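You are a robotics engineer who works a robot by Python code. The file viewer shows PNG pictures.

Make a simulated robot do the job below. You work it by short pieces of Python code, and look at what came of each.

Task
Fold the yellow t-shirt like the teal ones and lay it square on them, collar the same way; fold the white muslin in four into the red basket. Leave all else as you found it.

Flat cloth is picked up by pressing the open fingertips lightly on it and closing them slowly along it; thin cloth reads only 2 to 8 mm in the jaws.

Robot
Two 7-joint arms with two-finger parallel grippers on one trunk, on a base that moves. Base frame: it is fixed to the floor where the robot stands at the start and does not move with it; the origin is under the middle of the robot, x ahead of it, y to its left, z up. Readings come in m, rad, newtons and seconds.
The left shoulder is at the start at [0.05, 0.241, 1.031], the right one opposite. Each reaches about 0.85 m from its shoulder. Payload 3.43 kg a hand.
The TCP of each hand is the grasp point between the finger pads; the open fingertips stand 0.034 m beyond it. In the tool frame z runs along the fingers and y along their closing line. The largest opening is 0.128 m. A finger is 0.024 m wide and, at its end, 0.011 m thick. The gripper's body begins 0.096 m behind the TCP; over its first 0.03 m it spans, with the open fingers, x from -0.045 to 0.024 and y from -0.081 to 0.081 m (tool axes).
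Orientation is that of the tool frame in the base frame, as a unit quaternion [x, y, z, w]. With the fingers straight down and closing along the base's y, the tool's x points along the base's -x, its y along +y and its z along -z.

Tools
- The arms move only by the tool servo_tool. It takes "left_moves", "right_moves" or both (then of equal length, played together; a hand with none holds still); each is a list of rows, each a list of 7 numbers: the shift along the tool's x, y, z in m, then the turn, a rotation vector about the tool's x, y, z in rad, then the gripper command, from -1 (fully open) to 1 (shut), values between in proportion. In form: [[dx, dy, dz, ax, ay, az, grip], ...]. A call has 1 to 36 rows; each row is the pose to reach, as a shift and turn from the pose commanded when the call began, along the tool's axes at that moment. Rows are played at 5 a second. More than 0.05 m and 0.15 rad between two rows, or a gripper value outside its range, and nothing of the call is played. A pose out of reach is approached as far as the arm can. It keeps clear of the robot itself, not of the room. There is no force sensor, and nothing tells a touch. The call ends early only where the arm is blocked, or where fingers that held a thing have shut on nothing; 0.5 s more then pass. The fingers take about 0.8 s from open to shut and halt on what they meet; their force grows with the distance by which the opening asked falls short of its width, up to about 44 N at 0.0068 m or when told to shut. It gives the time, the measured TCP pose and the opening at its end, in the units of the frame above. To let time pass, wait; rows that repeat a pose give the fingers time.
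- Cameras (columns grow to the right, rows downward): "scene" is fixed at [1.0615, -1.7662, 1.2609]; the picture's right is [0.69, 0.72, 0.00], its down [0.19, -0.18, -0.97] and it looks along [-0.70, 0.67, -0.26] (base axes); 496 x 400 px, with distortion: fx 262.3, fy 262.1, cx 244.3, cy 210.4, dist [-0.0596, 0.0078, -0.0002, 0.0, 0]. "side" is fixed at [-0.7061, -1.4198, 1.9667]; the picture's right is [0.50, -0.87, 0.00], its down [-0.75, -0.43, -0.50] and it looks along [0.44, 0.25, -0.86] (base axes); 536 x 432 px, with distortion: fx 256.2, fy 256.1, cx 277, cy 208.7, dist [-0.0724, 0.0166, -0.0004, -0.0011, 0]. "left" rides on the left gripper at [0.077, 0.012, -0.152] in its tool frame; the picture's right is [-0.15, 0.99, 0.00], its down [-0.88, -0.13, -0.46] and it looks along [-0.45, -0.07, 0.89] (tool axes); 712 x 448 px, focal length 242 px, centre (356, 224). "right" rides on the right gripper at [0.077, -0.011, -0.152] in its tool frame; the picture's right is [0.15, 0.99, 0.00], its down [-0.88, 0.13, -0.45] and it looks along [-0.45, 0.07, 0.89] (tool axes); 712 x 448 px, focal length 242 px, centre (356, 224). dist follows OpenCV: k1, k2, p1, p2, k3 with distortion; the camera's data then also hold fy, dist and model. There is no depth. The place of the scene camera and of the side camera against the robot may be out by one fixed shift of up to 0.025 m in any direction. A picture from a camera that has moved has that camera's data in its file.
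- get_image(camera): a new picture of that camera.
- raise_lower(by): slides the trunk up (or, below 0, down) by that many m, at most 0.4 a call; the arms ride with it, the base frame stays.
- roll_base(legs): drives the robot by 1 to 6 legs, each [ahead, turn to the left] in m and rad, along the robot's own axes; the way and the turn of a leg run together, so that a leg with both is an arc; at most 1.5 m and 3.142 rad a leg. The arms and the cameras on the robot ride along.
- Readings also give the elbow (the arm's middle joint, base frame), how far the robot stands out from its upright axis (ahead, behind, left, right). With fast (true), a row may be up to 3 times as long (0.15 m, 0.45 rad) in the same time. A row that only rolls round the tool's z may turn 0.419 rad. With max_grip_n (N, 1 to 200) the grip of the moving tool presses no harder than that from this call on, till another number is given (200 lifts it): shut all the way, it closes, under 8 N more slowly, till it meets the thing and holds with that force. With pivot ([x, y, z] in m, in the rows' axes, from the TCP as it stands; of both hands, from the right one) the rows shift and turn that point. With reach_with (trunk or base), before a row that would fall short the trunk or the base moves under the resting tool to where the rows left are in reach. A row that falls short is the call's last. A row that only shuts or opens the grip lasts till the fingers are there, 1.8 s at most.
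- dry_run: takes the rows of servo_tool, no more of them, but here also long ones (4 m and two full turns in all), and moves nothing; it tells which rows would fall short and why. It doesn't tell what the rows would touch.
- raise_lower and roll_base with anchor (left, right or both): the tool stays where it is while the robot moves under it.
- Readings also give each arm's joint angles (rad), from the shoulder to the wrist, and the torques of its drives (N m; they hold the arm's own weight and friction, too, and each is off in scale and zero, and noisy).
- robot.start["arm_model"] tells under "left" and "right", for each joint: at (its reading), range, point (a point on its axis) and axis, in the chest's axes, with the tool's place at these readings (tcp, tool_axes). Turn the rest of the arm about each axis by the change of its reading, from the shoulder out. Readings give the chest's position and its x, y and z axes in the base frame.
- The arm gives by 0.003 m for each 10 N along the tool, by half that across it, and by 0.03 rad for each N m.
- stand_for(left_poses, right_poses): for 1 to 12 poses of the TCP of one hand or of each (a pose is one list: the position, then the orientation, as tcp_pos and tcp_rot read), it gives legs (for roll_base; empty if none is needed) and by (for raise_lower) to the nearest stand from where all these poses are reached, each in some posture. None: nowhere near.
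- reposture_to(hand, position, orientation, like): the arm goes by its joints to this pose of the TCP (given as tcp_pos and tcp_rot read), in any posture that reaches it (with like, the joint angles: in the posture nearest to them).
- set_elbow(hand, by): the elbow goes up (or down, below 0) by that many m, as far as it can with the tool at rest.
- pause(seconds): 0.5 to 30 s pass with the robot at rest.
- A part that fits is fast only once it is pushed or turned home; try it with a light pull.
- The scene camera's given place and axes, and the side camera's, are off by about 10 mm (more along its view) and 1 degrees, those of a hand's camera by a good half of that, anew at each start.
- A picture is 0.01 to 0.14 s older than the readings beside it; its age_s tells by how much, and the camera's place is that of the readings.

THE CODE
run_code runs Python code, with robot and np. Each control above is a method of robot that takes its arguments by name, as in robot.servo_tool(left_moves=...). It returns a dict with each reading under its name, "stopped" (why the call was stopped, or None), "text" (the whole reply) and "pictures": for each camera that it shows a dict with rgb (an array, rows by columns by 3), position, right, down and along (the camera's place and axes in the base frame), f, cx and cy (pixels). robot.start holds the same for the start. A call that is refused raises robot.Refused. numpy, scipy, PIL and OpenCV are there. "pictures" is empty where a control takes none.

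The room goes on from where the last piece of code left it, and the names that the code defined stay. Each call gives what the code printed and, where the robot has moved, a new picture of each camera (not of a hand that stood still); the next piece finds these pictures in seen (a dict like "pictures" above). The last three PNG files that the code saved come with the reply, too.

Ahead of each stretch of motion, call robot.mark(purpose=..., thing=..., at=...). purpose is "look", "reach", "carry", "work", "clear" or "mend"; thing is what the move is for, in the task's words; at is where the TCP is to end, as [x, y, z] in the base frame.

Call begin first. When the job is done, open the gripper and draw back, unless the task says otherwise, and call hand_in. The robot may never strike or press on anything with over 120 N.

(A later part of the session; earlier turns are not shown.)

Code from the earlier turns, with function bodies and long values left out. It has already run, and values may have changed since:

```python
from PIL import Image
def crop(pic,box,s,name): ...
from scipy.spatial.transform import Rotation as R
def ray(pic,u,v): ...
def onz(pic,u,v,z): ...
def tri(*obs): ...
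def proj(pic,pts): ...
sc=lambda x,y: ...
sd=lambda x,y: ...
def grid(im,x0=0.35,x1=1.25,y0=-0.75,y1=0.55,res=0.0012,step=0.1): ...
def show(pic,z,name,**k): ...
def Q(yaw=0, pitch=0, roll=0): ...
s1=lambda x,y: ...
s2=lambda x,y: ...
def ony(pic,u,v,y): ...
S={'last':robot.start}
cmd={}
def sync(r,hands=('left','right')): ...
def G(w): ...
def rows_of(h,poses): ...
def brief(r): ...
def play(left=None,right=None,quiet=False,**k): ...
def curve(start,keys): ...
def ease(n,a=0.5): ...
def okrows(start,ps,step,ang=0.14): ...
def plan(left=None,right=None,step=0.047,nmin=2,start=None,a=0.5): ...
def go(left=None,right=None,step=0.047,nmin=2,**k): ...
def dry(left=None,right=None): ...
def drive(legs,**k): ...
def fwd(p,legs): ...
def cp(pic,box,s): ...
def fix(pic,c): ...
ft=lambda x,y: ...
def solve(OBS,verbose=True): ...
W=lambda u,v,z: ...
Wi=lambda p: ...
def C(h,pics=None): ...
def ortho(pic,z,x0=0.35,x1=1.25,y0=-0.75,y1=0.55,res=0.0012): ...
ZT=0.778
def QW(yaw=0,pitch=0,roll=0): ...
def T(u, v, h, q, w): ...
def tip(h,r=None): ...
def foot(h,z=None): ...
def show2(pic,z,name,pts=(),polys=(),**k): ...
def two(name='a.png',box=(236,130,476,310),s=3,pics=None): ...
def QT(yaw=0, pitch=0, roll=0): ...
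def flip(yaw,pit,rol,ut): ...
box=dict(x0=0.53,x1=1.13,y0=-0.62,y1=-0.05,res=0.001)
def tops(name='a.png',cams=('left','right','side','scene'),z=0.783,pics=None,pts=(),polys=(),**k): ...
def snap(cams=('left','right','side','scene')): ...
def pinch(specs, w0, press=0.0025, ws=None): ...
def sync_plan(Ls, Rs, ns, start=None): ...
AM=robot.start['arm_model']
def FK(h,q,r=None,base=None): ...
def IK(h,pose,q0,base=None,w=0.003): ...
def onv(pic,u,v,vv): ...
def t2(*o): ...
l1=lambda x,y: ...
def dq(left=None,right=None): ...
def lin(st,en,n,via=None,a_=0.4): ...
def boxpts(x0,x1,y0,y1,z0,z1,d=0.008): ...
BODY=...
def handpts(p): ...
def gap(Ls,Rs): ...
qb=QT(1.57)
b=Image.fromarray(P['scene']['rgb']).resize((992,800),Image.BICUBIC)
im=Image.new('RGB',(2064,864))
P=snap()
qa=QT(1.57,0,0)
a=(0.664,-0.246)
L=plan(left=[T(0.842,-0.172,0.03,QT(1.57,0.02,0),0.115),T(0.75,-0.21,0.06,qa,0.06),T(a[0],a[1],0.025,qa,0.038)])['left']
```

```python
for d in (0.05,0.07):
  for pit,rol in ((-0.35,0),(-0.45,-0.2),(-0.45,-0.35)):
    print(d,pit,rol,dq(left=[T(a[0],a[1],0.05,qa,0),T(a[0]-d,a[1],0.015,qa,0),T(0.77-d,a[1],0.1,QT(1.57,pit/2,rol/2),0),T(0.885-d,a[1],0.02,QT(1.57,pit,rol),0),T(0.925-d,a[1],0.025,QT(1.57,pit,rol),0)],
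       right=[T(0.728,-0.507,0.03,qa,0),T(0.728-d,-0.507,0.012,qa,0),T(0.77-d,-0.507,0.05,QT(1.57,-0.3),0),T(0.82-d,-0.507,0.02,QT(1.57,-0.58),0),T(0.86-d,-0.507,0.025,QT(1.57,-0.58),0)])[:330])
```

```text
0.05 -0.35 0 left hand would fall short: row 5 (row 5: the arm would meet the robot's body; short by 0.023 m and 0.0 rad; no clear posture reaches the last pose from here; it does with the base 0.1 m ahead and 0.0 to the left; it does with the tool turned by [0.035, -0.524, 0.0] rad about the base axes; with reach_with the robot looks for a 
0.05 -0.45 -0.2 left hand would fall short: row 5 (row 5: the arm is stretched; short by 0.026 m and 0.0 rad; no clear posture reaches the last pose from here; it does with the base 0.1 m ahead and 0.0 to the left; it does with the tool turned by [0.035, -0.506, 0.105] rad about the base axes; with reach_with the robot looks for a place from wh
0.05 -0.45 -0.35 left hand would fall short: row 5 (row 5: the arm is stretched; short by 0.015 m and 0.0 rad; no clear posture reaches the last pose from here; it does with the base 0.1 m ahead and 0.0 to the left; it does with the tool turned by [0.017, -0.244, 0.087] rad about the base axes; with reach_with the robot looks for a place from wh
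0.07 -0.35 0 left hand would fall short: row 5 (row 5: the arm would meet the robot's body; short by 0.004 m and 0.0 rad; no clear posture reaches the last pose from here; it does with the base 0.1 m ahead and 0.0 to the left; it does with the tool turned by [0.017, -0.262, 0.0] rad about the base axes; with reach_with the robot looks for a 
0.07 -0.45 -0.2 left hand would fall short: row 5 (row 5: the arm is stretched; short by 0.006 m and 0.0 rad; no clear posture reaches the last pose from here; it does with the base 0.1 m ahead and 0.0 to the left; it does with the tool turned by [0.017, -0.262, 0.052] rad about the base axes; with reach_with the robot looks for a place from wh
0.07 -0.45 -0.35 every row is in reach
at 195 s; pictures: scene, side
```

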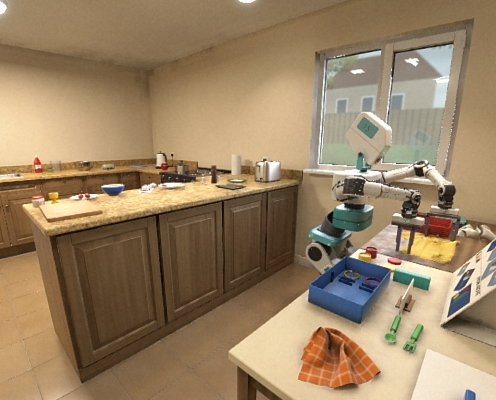

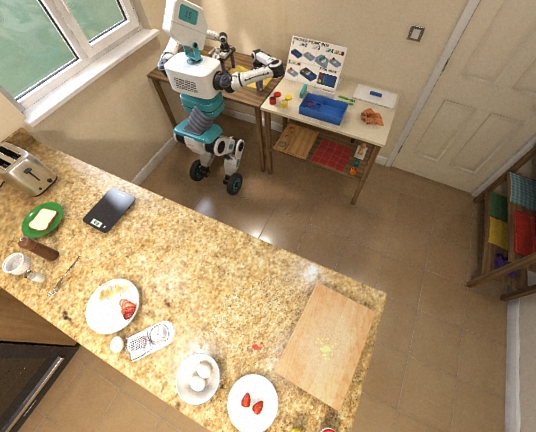

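```python
robot.mark(purpose='reach',thing='yellow t-shirt',at=list(map(float,W(a[0],a[1],ZT+0.04))))
r=play(left=L)
P=snap()
tops('a.png',cams=('left','right'),pics=P,x0=0.55,x1=1.05,y0=-0.62,y1=-0.08,res=0.0009,polys=[foot('left')[:4],foot('left')[4:]])
Image.fromarray(np.vstack([P['left']['rgb'],P['right']['rgb']])).save('b.png')
```

```text
t 197.2 stopped None
  left [ 0.6801 -0.1937  0.8377] err [-0.0009  0.0005  0.0007] w 0.0749 elbow [0.641, 0.075, 1.205] q [2.199, 0.117, -1.991, 1.958, -1.047, 1.077, -0.007]
  right [ 0.7648 -0.4488  0.816 ] err [-0.      0.0007  0.003 ] w 0.0384 elbow [0.597, -0.695, 1.102] q [2.082, 1.066, -2.096, 2.105, 1.74, -1.388, -0.602]
  base [0.3572, -0.2099, 0.083] chest [0.3577, -0.2082, 1.0295]
at 198 s; pictures: scene, left, side, a.png, b.png
```

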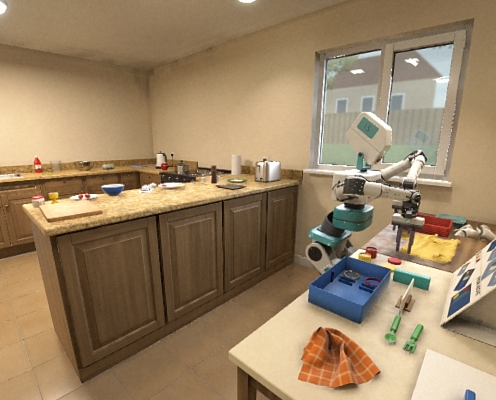

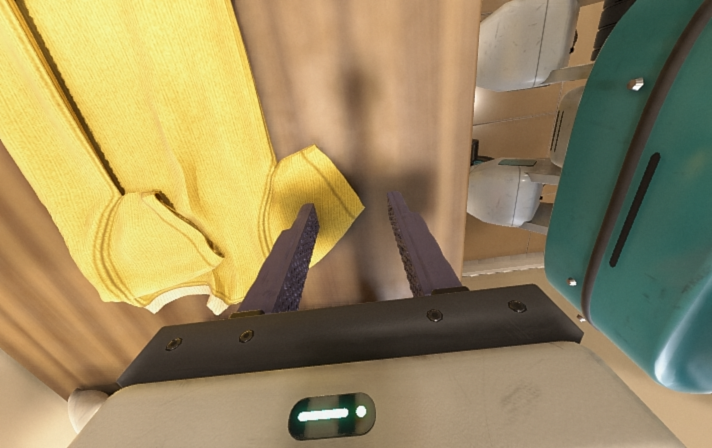

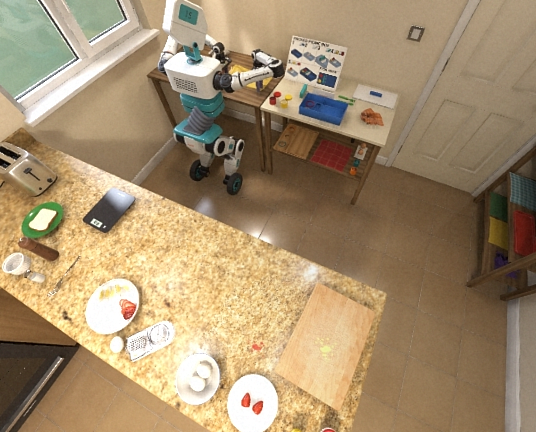

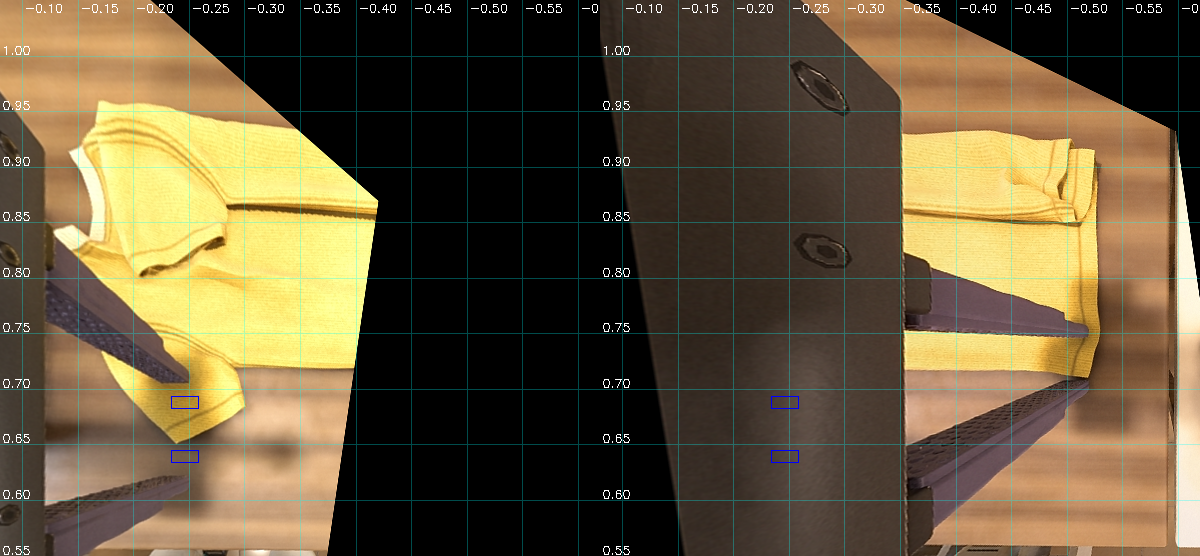

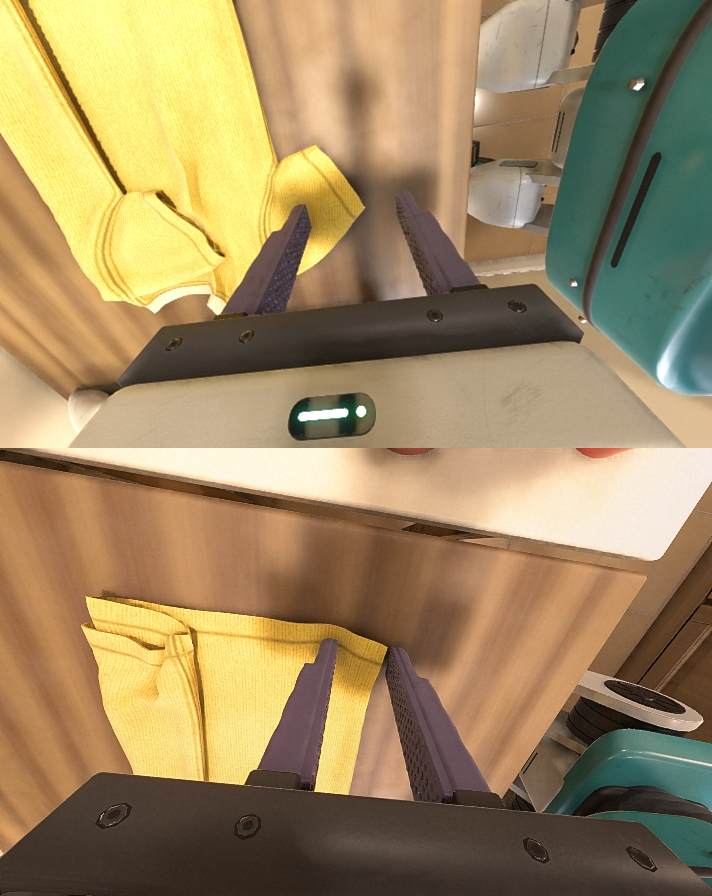

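```python
a=(0.668,-0.243); b=(0.728,-0.507)
robot.mark(purpose='reach',thing='yellow t-shirt',at=list(map(float,W(a[0],a[1],ZT+0.035))))
L=[T(0.666,-0.244,0.018,qa,0.04),T(*a,0.009,qa,0.04),T(*a,0.001,qa,0.04),T(*a,0.001,qa,0.04),T(*a,0.001,qa,0.026),T(*a,0.001,qa,0.014),T(*a,0.001,qa,0)]
Rr=[T(*b,0.001,qb,0.04)]*4+[T(*b,0.001,qb,0.026),T(*b,0.001,qb,0.014),T(*b,0.001,qb,0)]
r=play(left=L,right=Rr,max_grip_n=200)
P=snap()
tops('a.png',cams=('left','right'),pics=P,x0=0.55,x1=1.05,y0=-0.62,y1=-0.08,res=0.0009)
two('b.png',pics=P)
```

```text
t 205.1 stopped None
  left [ 0.6856 -0.1916  0.8162] err [ 0.0009 -0.0007  0.0032] w 0.0055 elbow [0.648, 0.069, 1.196] q [2.166, 0.096, -2.033, 1.953, -1.1, 1.042, 0.014]
  right [ 0.7659 -0.449   0.8162] err [0.0011 0.0005 0.0032] w 0.0029 elbow [0.597, -0.695, 1.101] q [2.08, 1.066, -2.094, 2.103, 1.74, -1.386, -0.602]
  base [0.3572, -0.2099, 0.083] chest [0.3576, -0.2082, 1.0295]
at 205 s; pictures: scene, right, left, side, a.png, b.png
```

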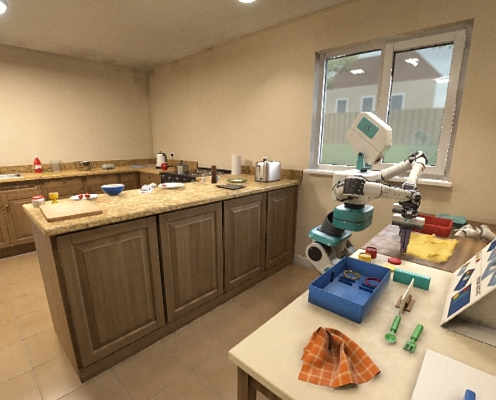

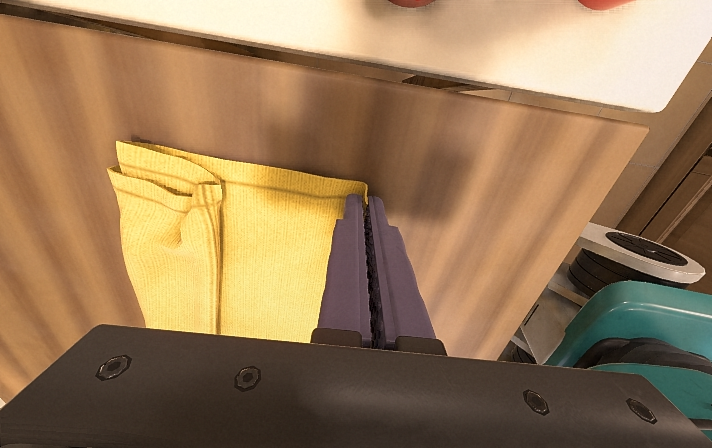

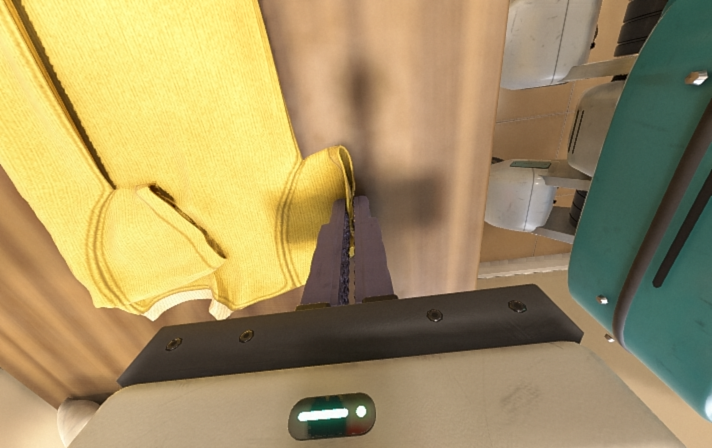

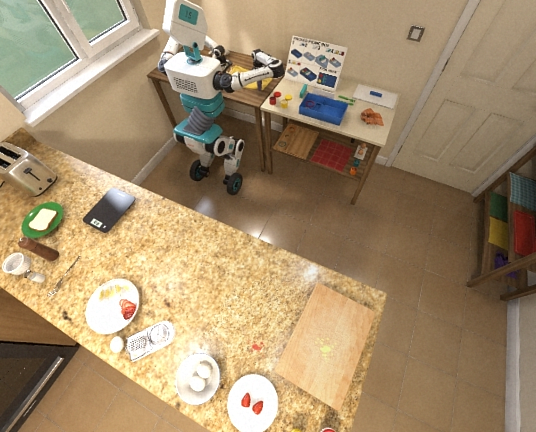

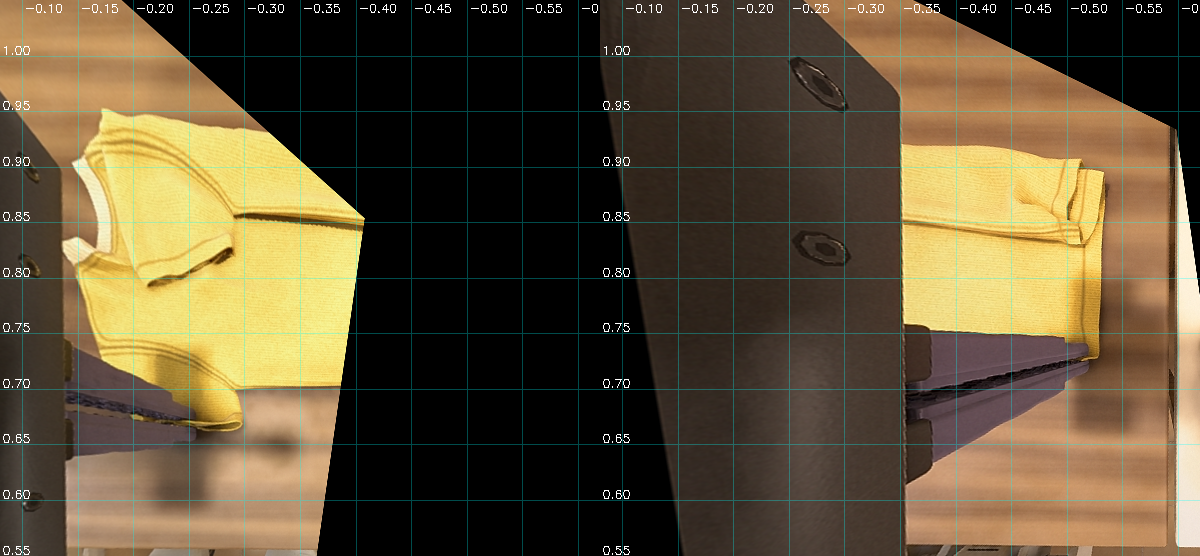

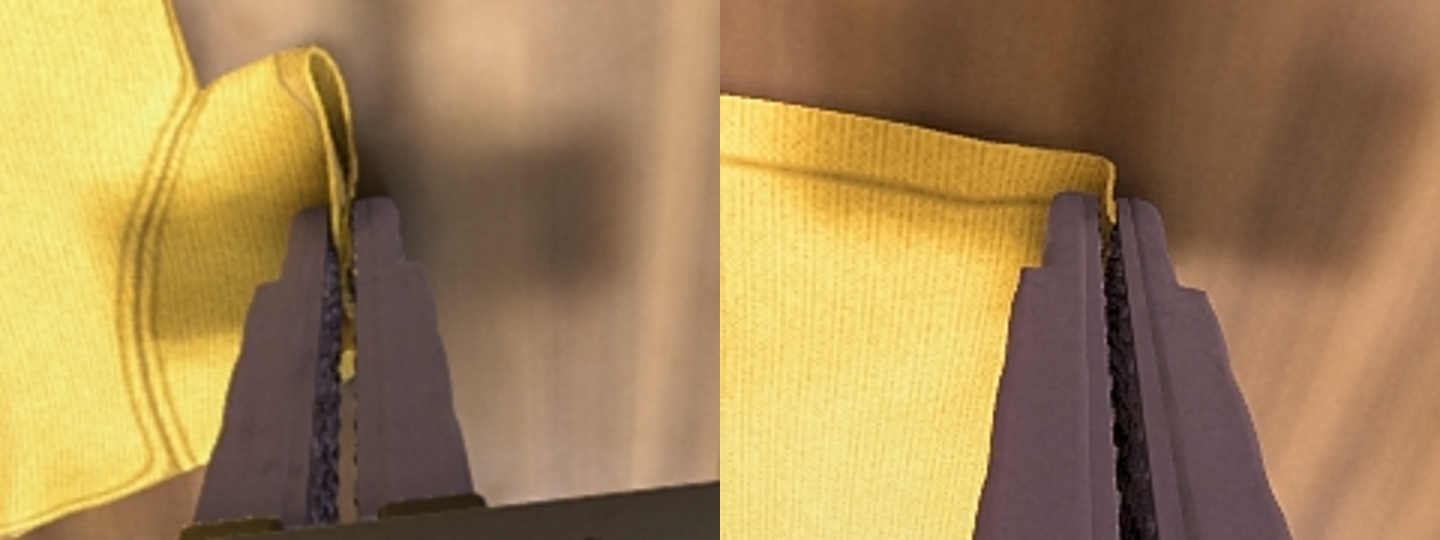

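```python
robot.mark(purpose='work',thing='yellow t-shirt',at=list(map(float,W(0.79,-0.243,ZT+0.06))))
Lk=[T(0.66,a[1],0.01,qa,0),T(0.588,a[1],0.012,qa,0)]
Rk=[T(0.722,b[1],0.008,qb,0),T(0.662,b[1],0.009,qb,0)]
p=sync_plan(Lk,Rk,[1,4])
print(dq(**p))
r=play(**p)
P=snap()
tops('a.png',cams=('left','right'),pics=P,x0=0.5,x1=1.0,y0=-0.62,y1=-0.08,res=0.0009)
```

```text
every row is in reach
t 206.5 stopped None
  left [ 0.6045 -0.1964  0.8246] err [-0.0005  0.0006  0.0006] w 0.0034 elbow [0.629, 0.055, 1.225] q [2.276, 0.056, -1.955, 2.178, -1.075, 0.955, 0.246]
  right [ 0.6988 -0.4546  0.8211] err [-0.0002 -0.      0.0001] w 0.0029 elbow [0.559, -0.72, 1.086] q [2.133, 1.223, -2.077, 2.349, 1.721, -1.459, -0.49]
  base [0.3572, -0.2099, 0.083] chest [0.3582, -0.2083, 1.0296]
at 207 s; pictures: scene, right, left, side, a.png
```

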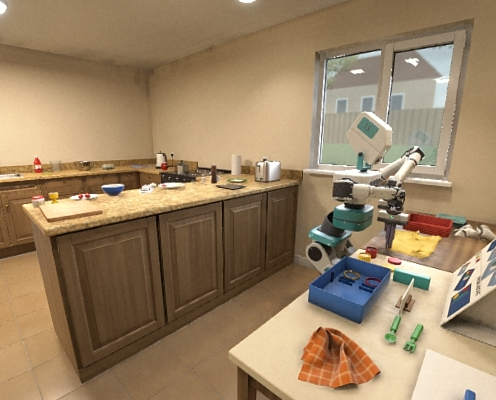

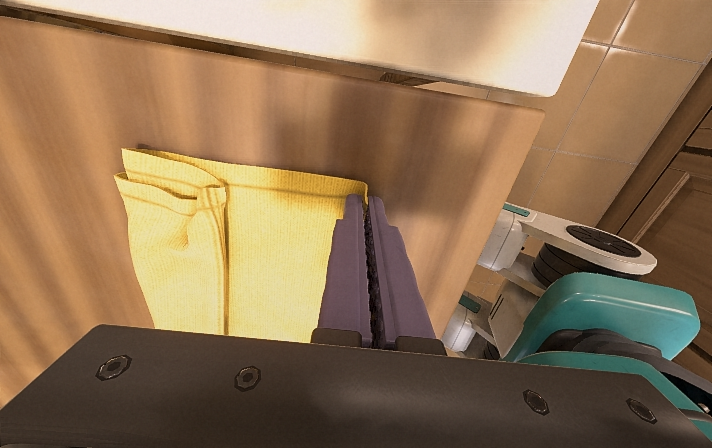

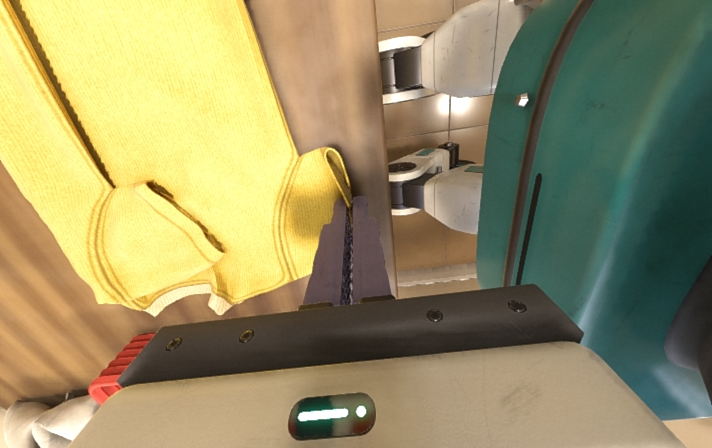

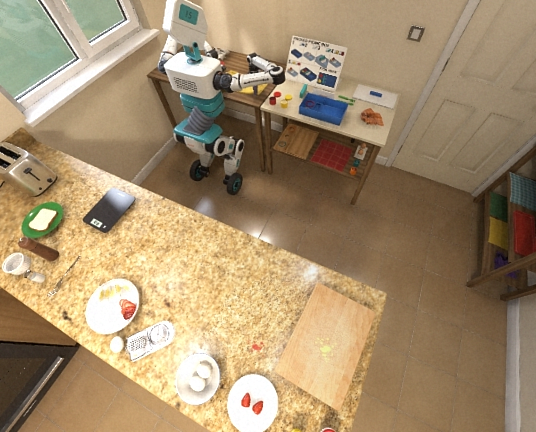

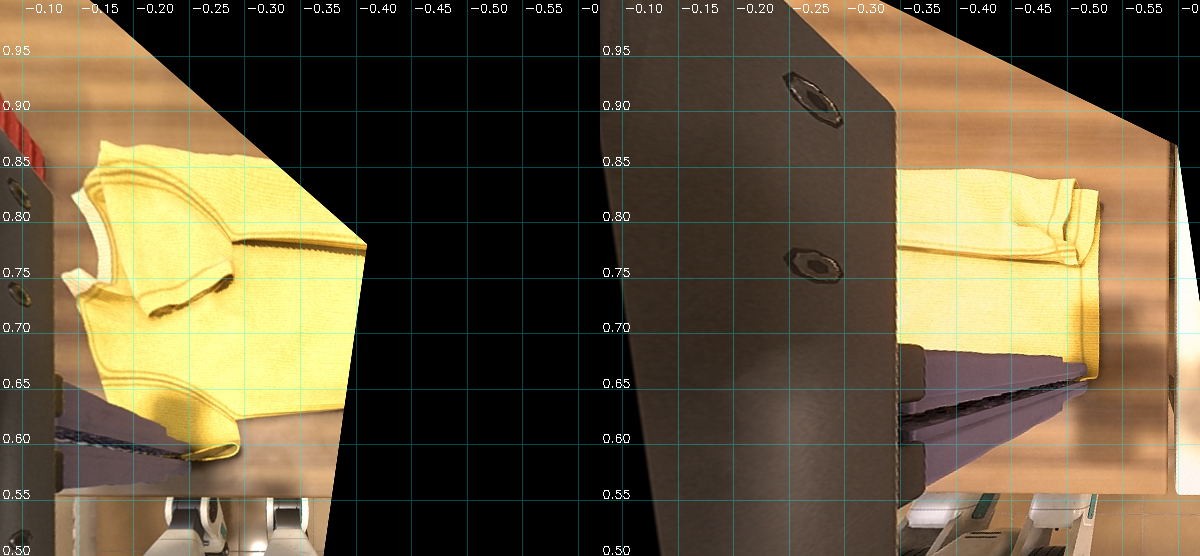

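```python
qLe=QT(1.57,-0.45,-0.15); qRe=QT(1.57,-0.58,0)
Lk=[T(0.615,a[1],0.055,QT(1.57,-0.08,-0.03),0),T(0.69,a[1],0.088,QT(1.57,-0.25,-0.08),0),T(0.76,a[1],0.062,QT(1.57,-0.4,-0.13),0),T(0.79,a[1],0.032,qLe,0)]
Rk=[T(0.666,b[1],0.022,QT(1.57,-0.1),0),T(0.688,b[1],0.034,QT(1.57,-0.32),0),T(0.712,b[1],0.029,QT(1.57,-0.5),0),T(0.722,b[1],0.022,qRe,0)]
p=sync_plan(Lk,Rk,[2,3,3,2])
print(dq(**p))
print(dq(left=p['left']+[T(0.835,a[1],0.032,qLe,0.02)],right=p['right']+[T(0.775,b[1],0.022,qRe,0.02)]))
```

```text
every row is in reach
every row is in reach
at 207 s; pictures: scene, side
```

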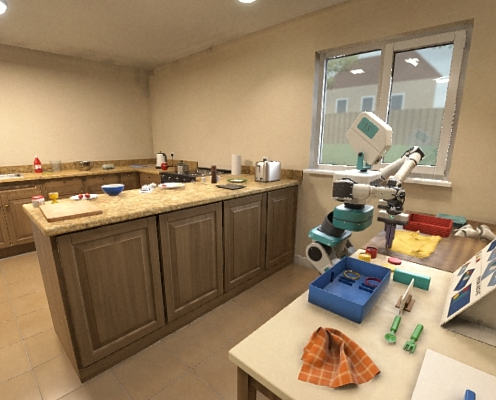

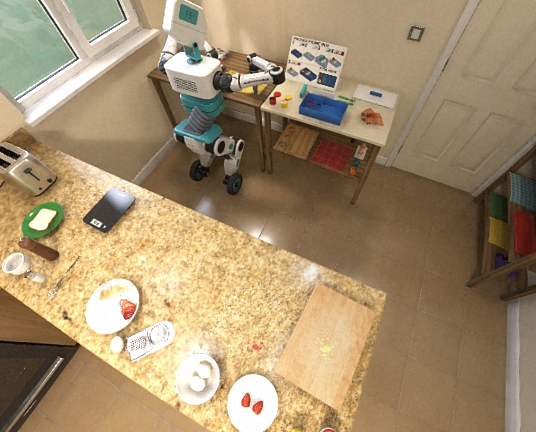

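```python
r=play(**p)
P=snap()
tops('a.png',cams=('left','right'),pics=P,z=0.787,x0=0.5,x1=1.0,y0=-0.62,y1=-0.08,res=0.0009)
Image.fromarray(np.vstack([P['left']['rgb'],P['right']['rgb']])).save('b.png')
```

```text
t 209.1 stopped None
  left [ 0.8199 -0.1763  0.84  ] err [-0.0008 -0.0005 -0.0003] w 0.0034 elbow [0.693, 0.058, 1.086] q [1.772, 0.051, -1.902, 0.965, -0.792, 1.627, -0.773]
  right [ 0.7772 -0.448   0.8277] err [-0.0002  0.0005 -0.0007] w 0.0029 elbow [0.676, -0.619, 1.097] q [1.887, 0.731, -2.073, 1.478, 2.185, -1.775, -0.923]
  base [0.3572, -0.2099, 0.083] chest [0.3578, -0.2085, 1.0306]
at 210 s; pictures: scene, right, left, side, a.png, b.png
```

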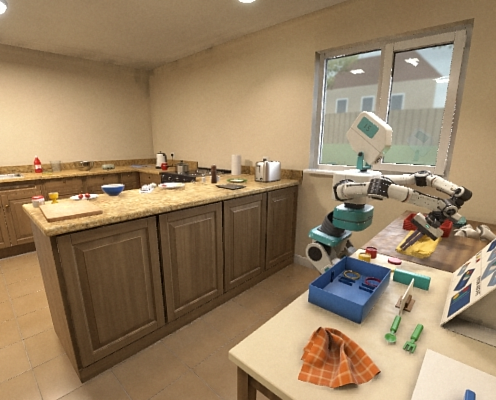

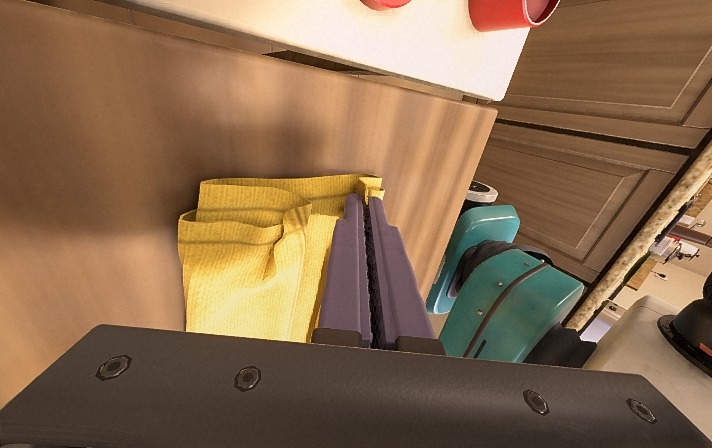

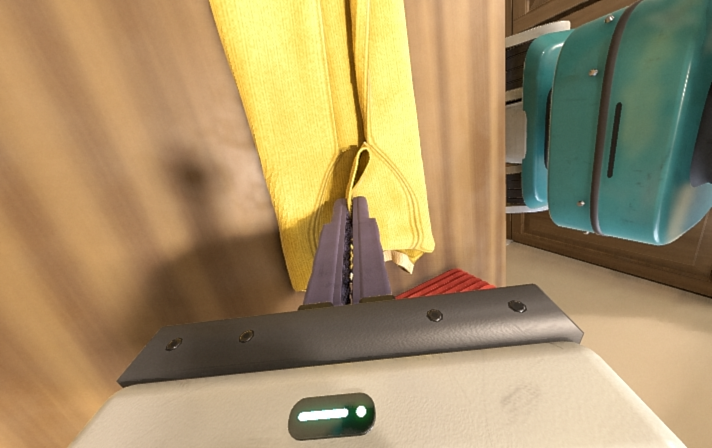

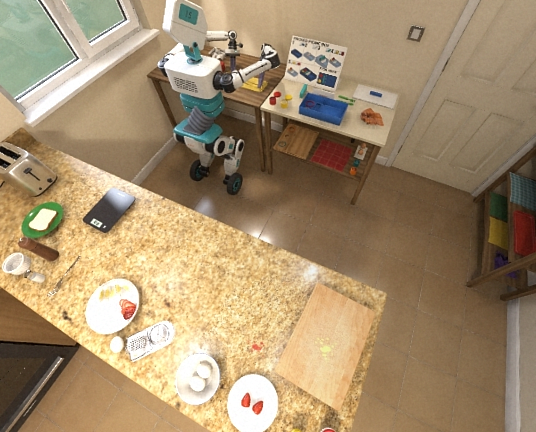

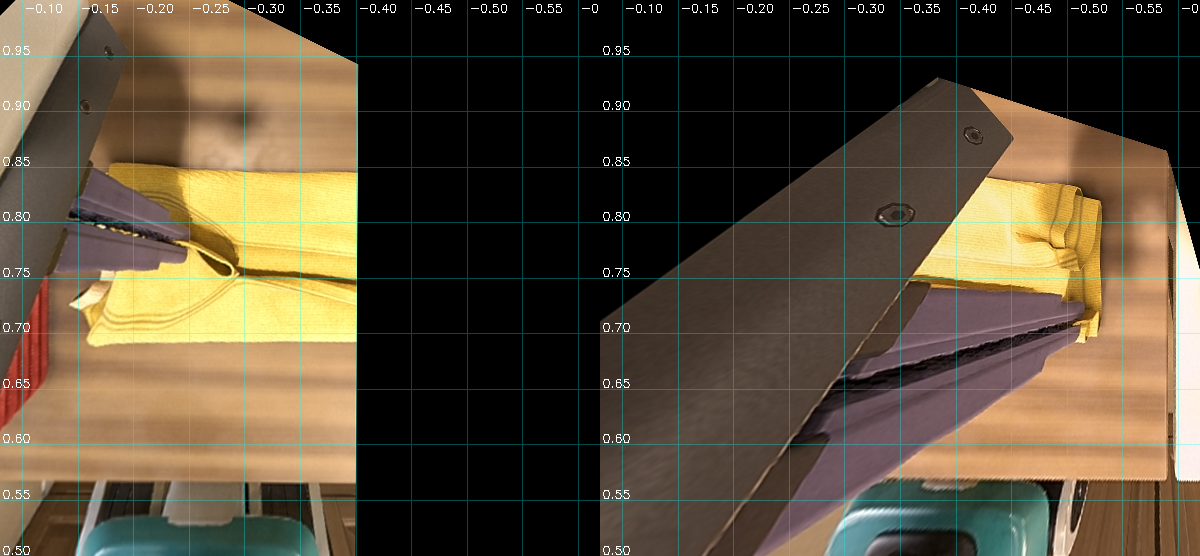

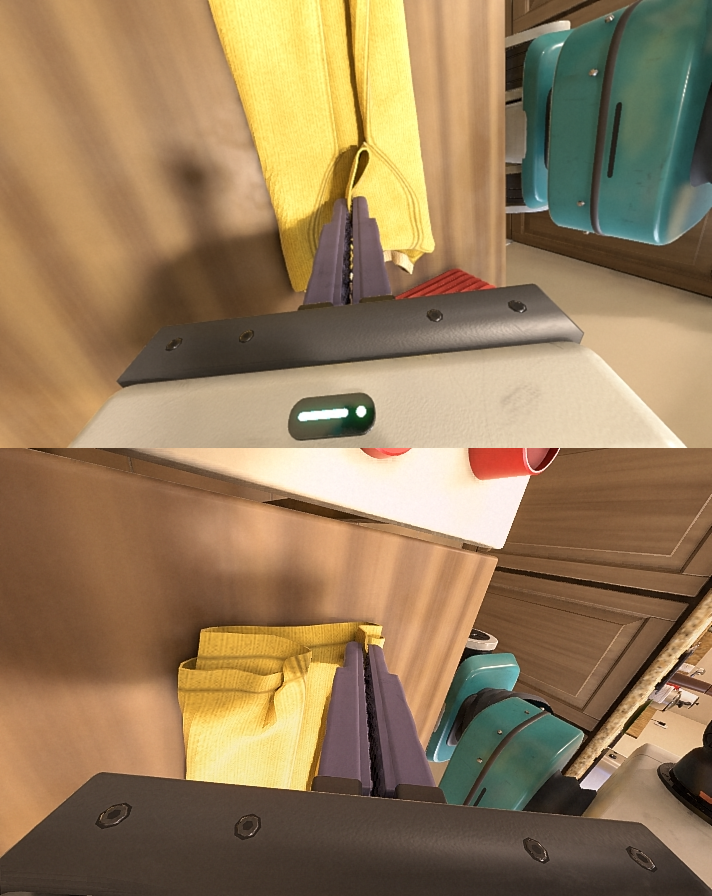

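```python
robot.mark(purpose='clear',thing='yellow t-shirt',at=list(map(float,W(0.83,-0.243,ZT+0.11))))
L=[T(0.79,a[1],0.032,qLe,0.018),T(0.80,a[1],0.031,qLe,0.018),T(0.817,a[1],0.029,qLe,0.018),T(0.835,a[1],0.031,qLe,0.018),T(0.84,a[1],0.05,QT(1.57,-0.38,-0.13),0.02),T(0.83,a[1],0.08,QT(1.57,-0.27,-0.1),0.03)]
Rr=[T(0.722,b[1],0.022,qRe,0.018),T(0.733,b[1],0.022,qRe,0.018),T(0.752,b[1],0.023,qRe,0.018),T(0.77,b[1],0.027,qRe,0.018),T(0.778,b[1],0.05,QT(1.57,-0.5),0.02),T(0.772,b[1],0.08,QT(1.57,-0.38),0.03)]
print(dq(L,Rr))
r=play(left=L,right=Rr)
P=snap()
tops('a.png',cams=('left','right'),pics=P,z=0.787,x0=0.5,x1=1.0,y0=-0.62,y1=-0.08,res=0.0009)
Image.fromarray(np.vstack([P['left']['rgb'],P['right']['rgb']])).save('b.png')
```

```text
every row is in reach
t 212.0 stopped None
  left [ 0.8546 -0.1742  0.8904] err [-0.0004  0.0003 -0.0002] w 0.0304 elbow [0.684, 0.044, 1.126] q [1.904, 0.009, -1.932, 0.915, -0.826, 1.623, -0.763]
  right [ 0.8205 -0.4446  0.8896] err [-0.0008  0.0005  0.    ] w 0.0298 elbow [0.666, -0.616, 1.132] q [2.033, 0.716, -2.046, 1.435, 2.154, -1.777, -0.935]
  base [0.3572, -0.2099, 0.083] chest [0.3578, -0.2084, 1.0308]
at 212 s; pictures: scene, right, left, side, a.png, b.png
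```

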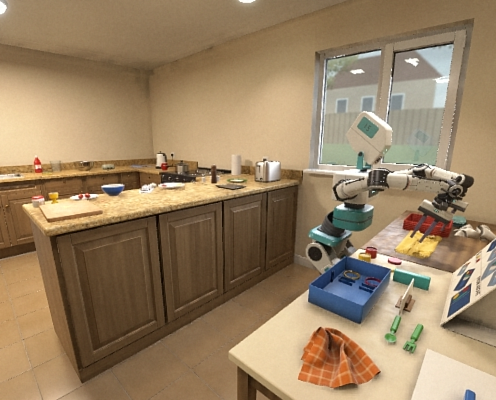

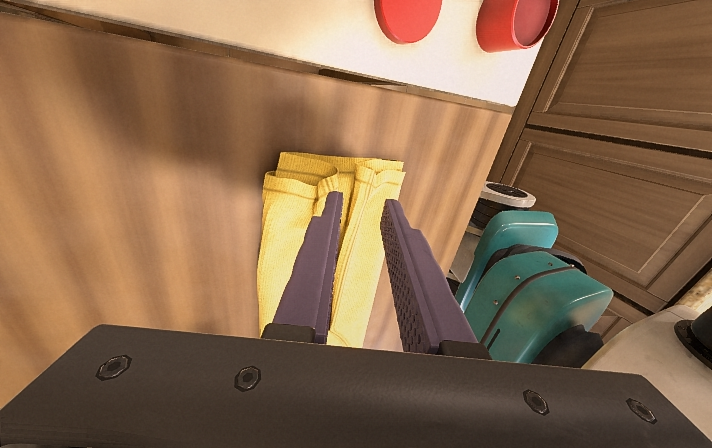

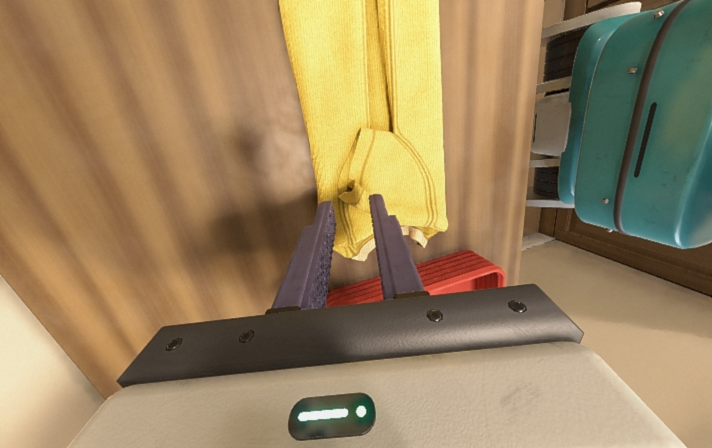

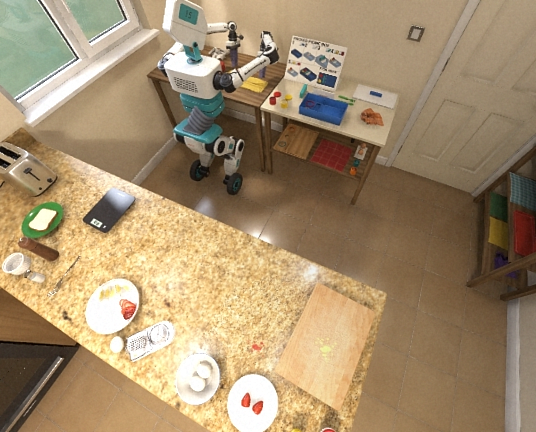

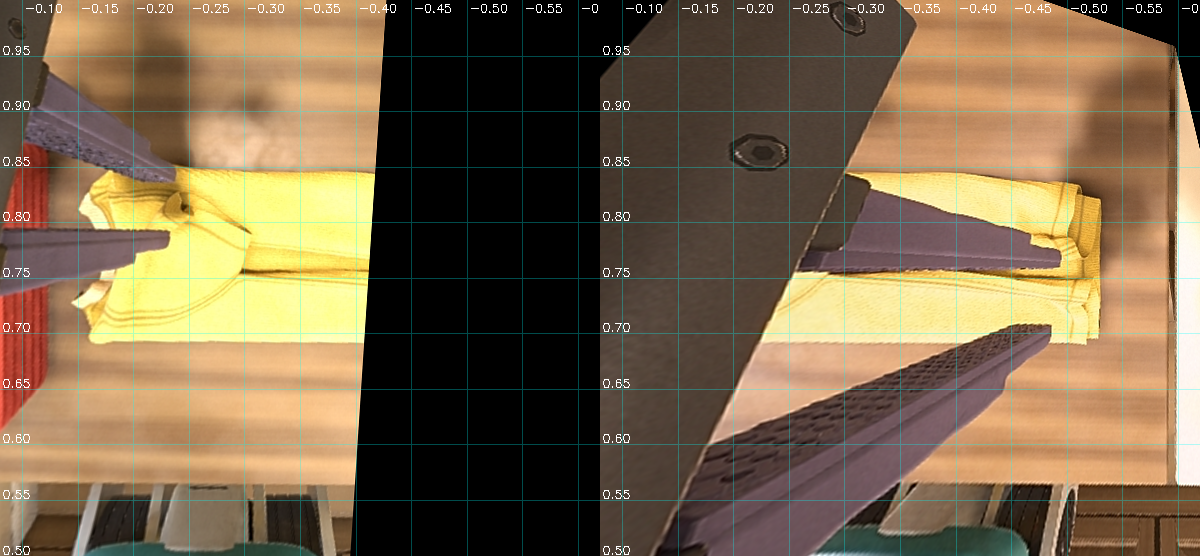

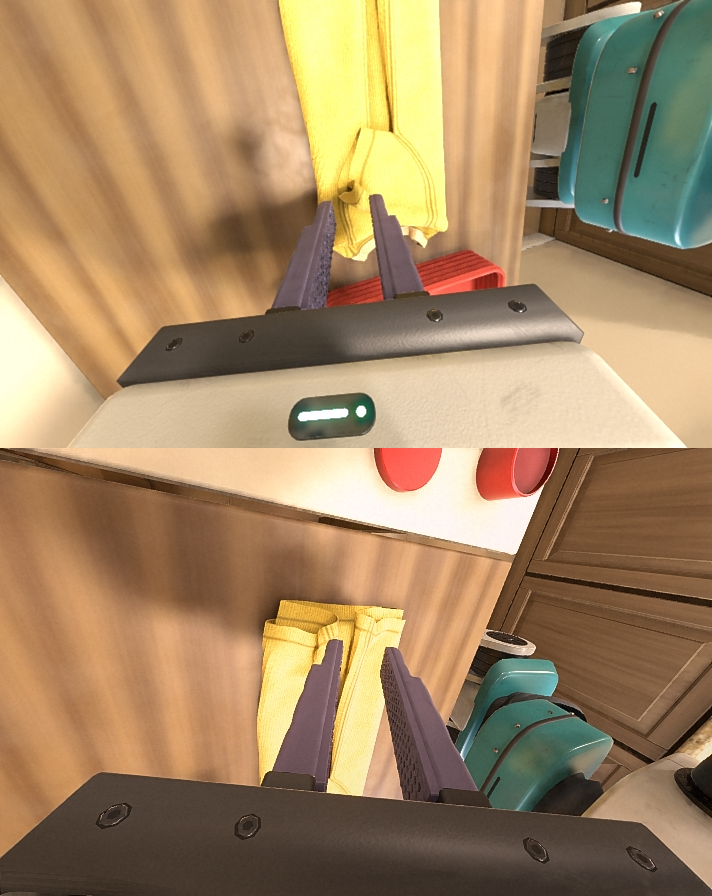

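```python
def basexy(): return np.array(S['last']['robot x, y, heading'])
def rotp(pose,newbase):
    # the pose, as seen from newbase (x,y,heading), put in front of the present base
    b0=basexy();Rz=R.from_euler('z',b0[2]-newbase[2])
    return (Rz.apply(pose[0]-[newbase[0],newbase[1],0])+[b0[0],b0[1],0],Rz*pose[1],pose[2])
def dqb(Ls,Rs,nb):
    return dq(left=[rotp(p_,nb) for p_ in Ls] if Ls else None,right=[rotp(p_,nb) for p_ in Rs] if Rs else None)
crop(P['right'],(250,130,430,260),6,'a.png')
un,uf=0.712,0.815
for dl in (0,-0.15,-0.28,-0.4):
    nb=basexy()+[0,0,dl]
    for nm,ql,qr in (('A',QT(0,0.4,0),QT(0,0,0)),('B',QT(0,0.4,-0.3),QT(0,0,0)),('C',QW(-0.5,0.5),QT(0,0,0)),('D',QT(0,0.15,-0.2),QT(np.pi-0.01,-0.1,0))):
        Ls=[T(0.72,-0.3,0.1,QT(0.8,0.2),0.04),T(un,-0.4,0.08,ql,0.04),T(un,-0.5175,0.04,ql,0.045),T(un,-0.5175,0.005,ql,0.045)]
        Rs=[T(0.82,-0.52,0.1,QT(0.8 if nm!='D' else 2.3,0),0.04),T(uf,-0.52,0.08,qr,0.04),T(uf,-0.5175,0.04,qr,0.045),T(uf,-0.5175,0.005,qr,0.045)]
        print(dl,nm,gap(Ls[-1:],Rs[-1:]),dqb(Ls,Rs,nb)[:260])
```

```text
0 A [0.026] left hand would fall short: row 2, 3, 4 (row 2: the arm would meet the robot's body; short by 0.008 m and 0.052 rad; no clear posture reaches the last pose from here; with reach_with the robot looks for a place from which the rows are in reach)
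0 B [0.019] left hand would fall short: row 3, 4 (row 3: the arm would meet the robot's body; short by 0.052 m and 0.0 rad; no clear posture reaches the last pose from here; it does with the tool turned by [-0.244, -0.052, -0.105] rad about the base axes; with reach_with 
0 C [0.027] left hand would fall short: row 3, 4 (row 3: the arm would meet the robot's body; short by 0.071 m and 0.0 rad; no clear posture reaches the last pose from here; it does with the tool turned by [-0.209, 0.087, -0.122] rad about the base axes; with reach_with t
0 D [0.046] left hand would fall short: row 3, 4 (row 3: the arm would meet the robot's body; short by 0.072 m and 0.0 rad; no clear posture reaches the last pose from here; it does with the tool turned by [-0.524, -0.052, -0.07] rad about the base axes; with reach_with t
-0.15 A [0.026] left hand would fall short: row 3, 4 (row 3: the arm would meet the robot's body; short by 0.08 m and 0.0 rad; no clear posture reaches the last pose from here; it does with the tool turned by [-0.471, -0.105, -0.209] rad about the base axes; with reach_with t
-0.15 B [0.019] every row is in reach
-0.15 C [0.027] left hand would fall short: row 3, 4 (row 3: the arm would meet the robot's body; short by 0.017 m and 0.0 rad; no clear posture reaches the last pose from here; it does with the tool turned by [-0.227, 0.07, -0.122] rad about the base axes; with reach_with th
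-0.15 D [0.046] left hand would fall short: row 3, 4 (row 3: the arm would meet the robot's body; short by 0.019 m and 0.0 rad; no clear posture reaches the last pose from here; it does with the tool turned by [-0.244, -0.07, -0.035] rad about the base axes; with reach_with t
-0.28 A [0.026] left hand would fall short: row 3, 4 (row 3: the arm would meet the robot's body; short by 0.031 m and 0.0 rad; no clear posture reaches the last pose from here; it does with the tool turned by [-0.227, -0.087, -0.105] rad about the base axes; with reach_with 
-0.28 B [0.019] every row is in reach
-0.28 C [0.027] every row is in reach
-0.28 D [0.046] every row is in reach
-0.4 A [0.026] every row is in reach
-0.4 B [0.019] every row is in reach
-0.4 C [0.027] every row is in reach
-0.4 D [0.046] every row is in reach
at 212 s; pictures: scene, side, a.png
```

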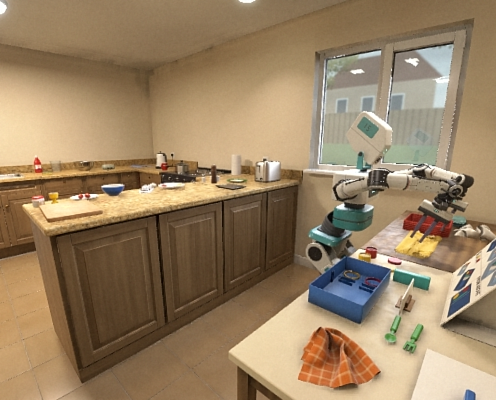

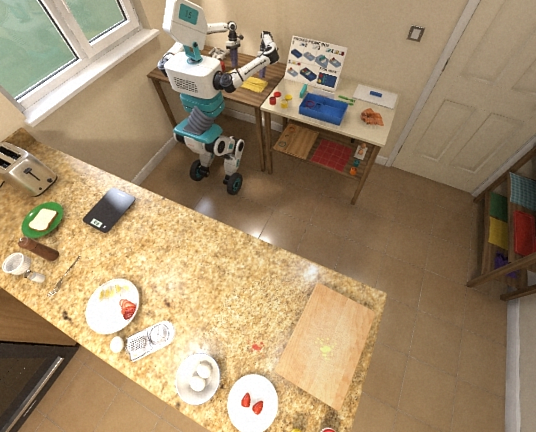

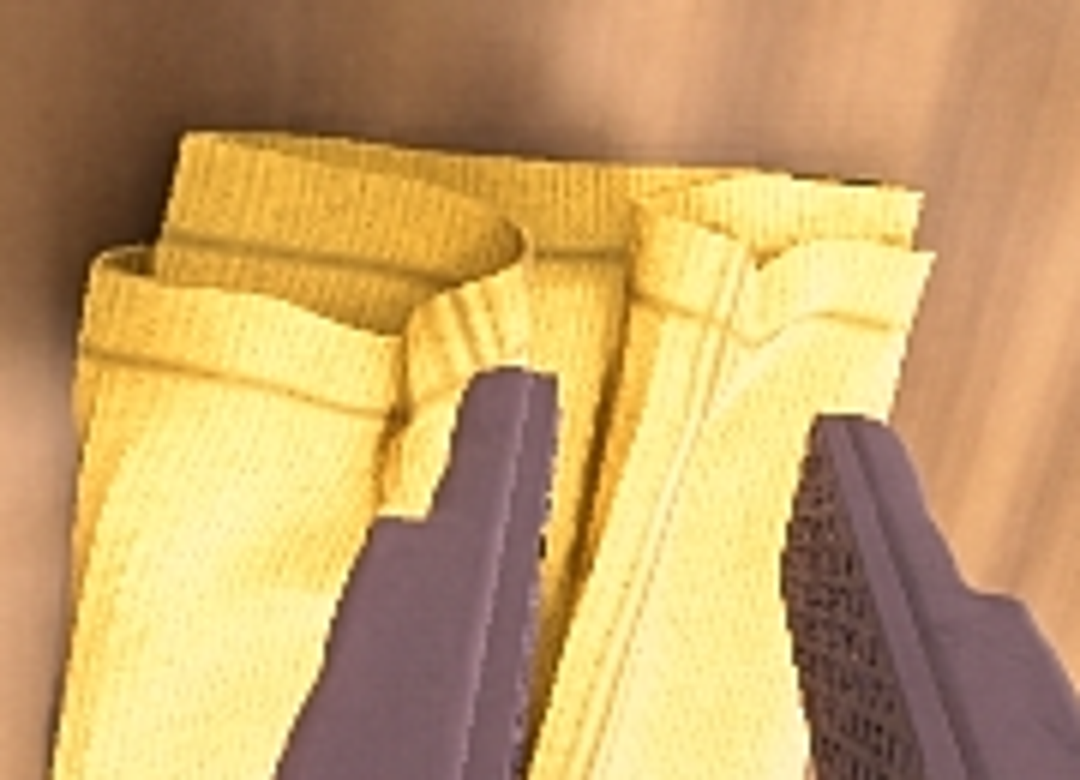

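```python
print([np.round(AM[h]['range'],2).tolist() for h in ('left','right')])
nb=basexy()+[0,0,-0.28]
PI=np.pi-0.01
for nm,qlf,qrf in (('D',lambda r_:QT(0,0.15,r_),lambda r_:QT(PI,-0.08,r_)),('D2',lambda r_:QT(0,0.25,r_),lambda r_:QT(PI,0,r_))):
  for r0,r1,rr1 in ((-0.1,-0.5,-0.5),(0,-0.4,-0.3)):
    Ls=[T(0.72,-0.3,0.1,QT(0.8,0.2),0.04),T(un,-0.4,0.08,qlf(r0),0.04),T(un,-0.5075,0.04,qlf(r0),0.045),T(un,-0.5075,0.005,qlf(r0),0.045),T(un,-0.46,0.1,qlf(-0.2),0),T(un,-0.37,0.13,qlf(-0.3),0),T(un,-0.25,0.04,qlf(r1),0),T(un,-0.19,0.04,qlf(r1),0.02)]
    Rs=[T(0.82,-0.52,0.1,QT(2.3,0),0.04),T(uf,-0.52,0.08,qrf(0),0.04),T(uf,-0.5075,0.04,qrf(0),0.045),T(uf,-0.5075,0.005,qrf(0),0.045),T(uf,-0.46,0.1,qrf(-0.1),0),T(uf,-0.37,0.13,qrf(-0.2),0),T(uf,-0.25,0.04,qrf(rr1),0),T(uf,-0.19,0.04,qrf(rr1),0.02)]
    print(nm,r0,r1,rr1,gap(Ls[2:],Rs[2:]),dqb(Ls,Rs,nb)[:420])
print(BODY.min(0),BODY.max(0))
```

```text
[[[-1.15, 2.97], [-0.4, 2.57], [-2.57, 2.57], [0.03, 2.51], [-2.86, 2.86], [-2.01, 2.01], [-3.0, 3.0]], [[-1.15, 2.97], [-0.4, 2.57], [-2.57, 2.57], [0.03, 2.51], [-2.86, 2.86], [-2.01, 2.01], [-3.0, 3.0]]]
D -0.1 -0.5 -0.5 [0.044 0.044 0.044 0.044 0.043 0.043] left hand would fall short: row 8 (row 8: joint 4 at its end (1 is at the shoulder); short by 0.011 m and 0.0 rad; the last pose is in reach with the trunk moved by -0.05 m; with reach_with the robot looks for a place from which the rows are in reach)
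right hand would fall short: row 7, 8 (row 7: the arm would meet the robot's body; short by 0.104 m and 0.227 rad; no clear posture reaches the last pose from here; wit
D 0 -0.4 -0.3 [0.043 0.043 0.044 0.044 0.044 0.044] left hand would fall short: row 3, 4 (row 3: the arm would meet the robot's body; short by 0.019 m and 0.0 rad; another posture of the arm reaches the last pose; with reach_with the robot looks for a place from which the rows are in reach)
right hand would fall short: row 7, 8 (row 7: the arm would meet the robot's body; short by 0.077 m and 0.052 rad; no clear posture reaches the last pose from here; with reach_with
D2 -0.1 -0.5 -0.5 [0.046 0.046 0.046 0.046 0.046 0.046] left hand would fall short: row 7, 8 (row 7: joint 4 at its end (1 is at the shoulder); short by 0.011 m and 0.017 rad; the last pose is in reach with the trunk moved by -0.1 m; with reach_with the robot looks for a place from which the rows are in reach)
right hand would fall short: row 7, 8 (row 7: the arm would meet the robot's body; short by 0.089 m and 0.192 rad; no clear posture reaches the last pose from here;
D2 0 -0.4 -0.3 [0.046 0.046 0.046 0.046 0.046 0.046] left hand would fall short: row 3, 4, 8 (row 3: the arm would meet the robot's body; short by 0.01 m and 0.0 rad; the last pose is in reach with the trunk moved by -0.1 m; with reach_with the robot looks for a place from which the rows are in reach)
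right hand would fall short: row 7, 8 (row 7: the arm would meet the robot's body; short by 0.057 m and 0.052 rad; no clear posture reaches the last pose from here; it do
[-0.045 -0.081 -0.28 ] [ 0.1    0.081 -0.096]
at 212 s; pictures: scene, side
```

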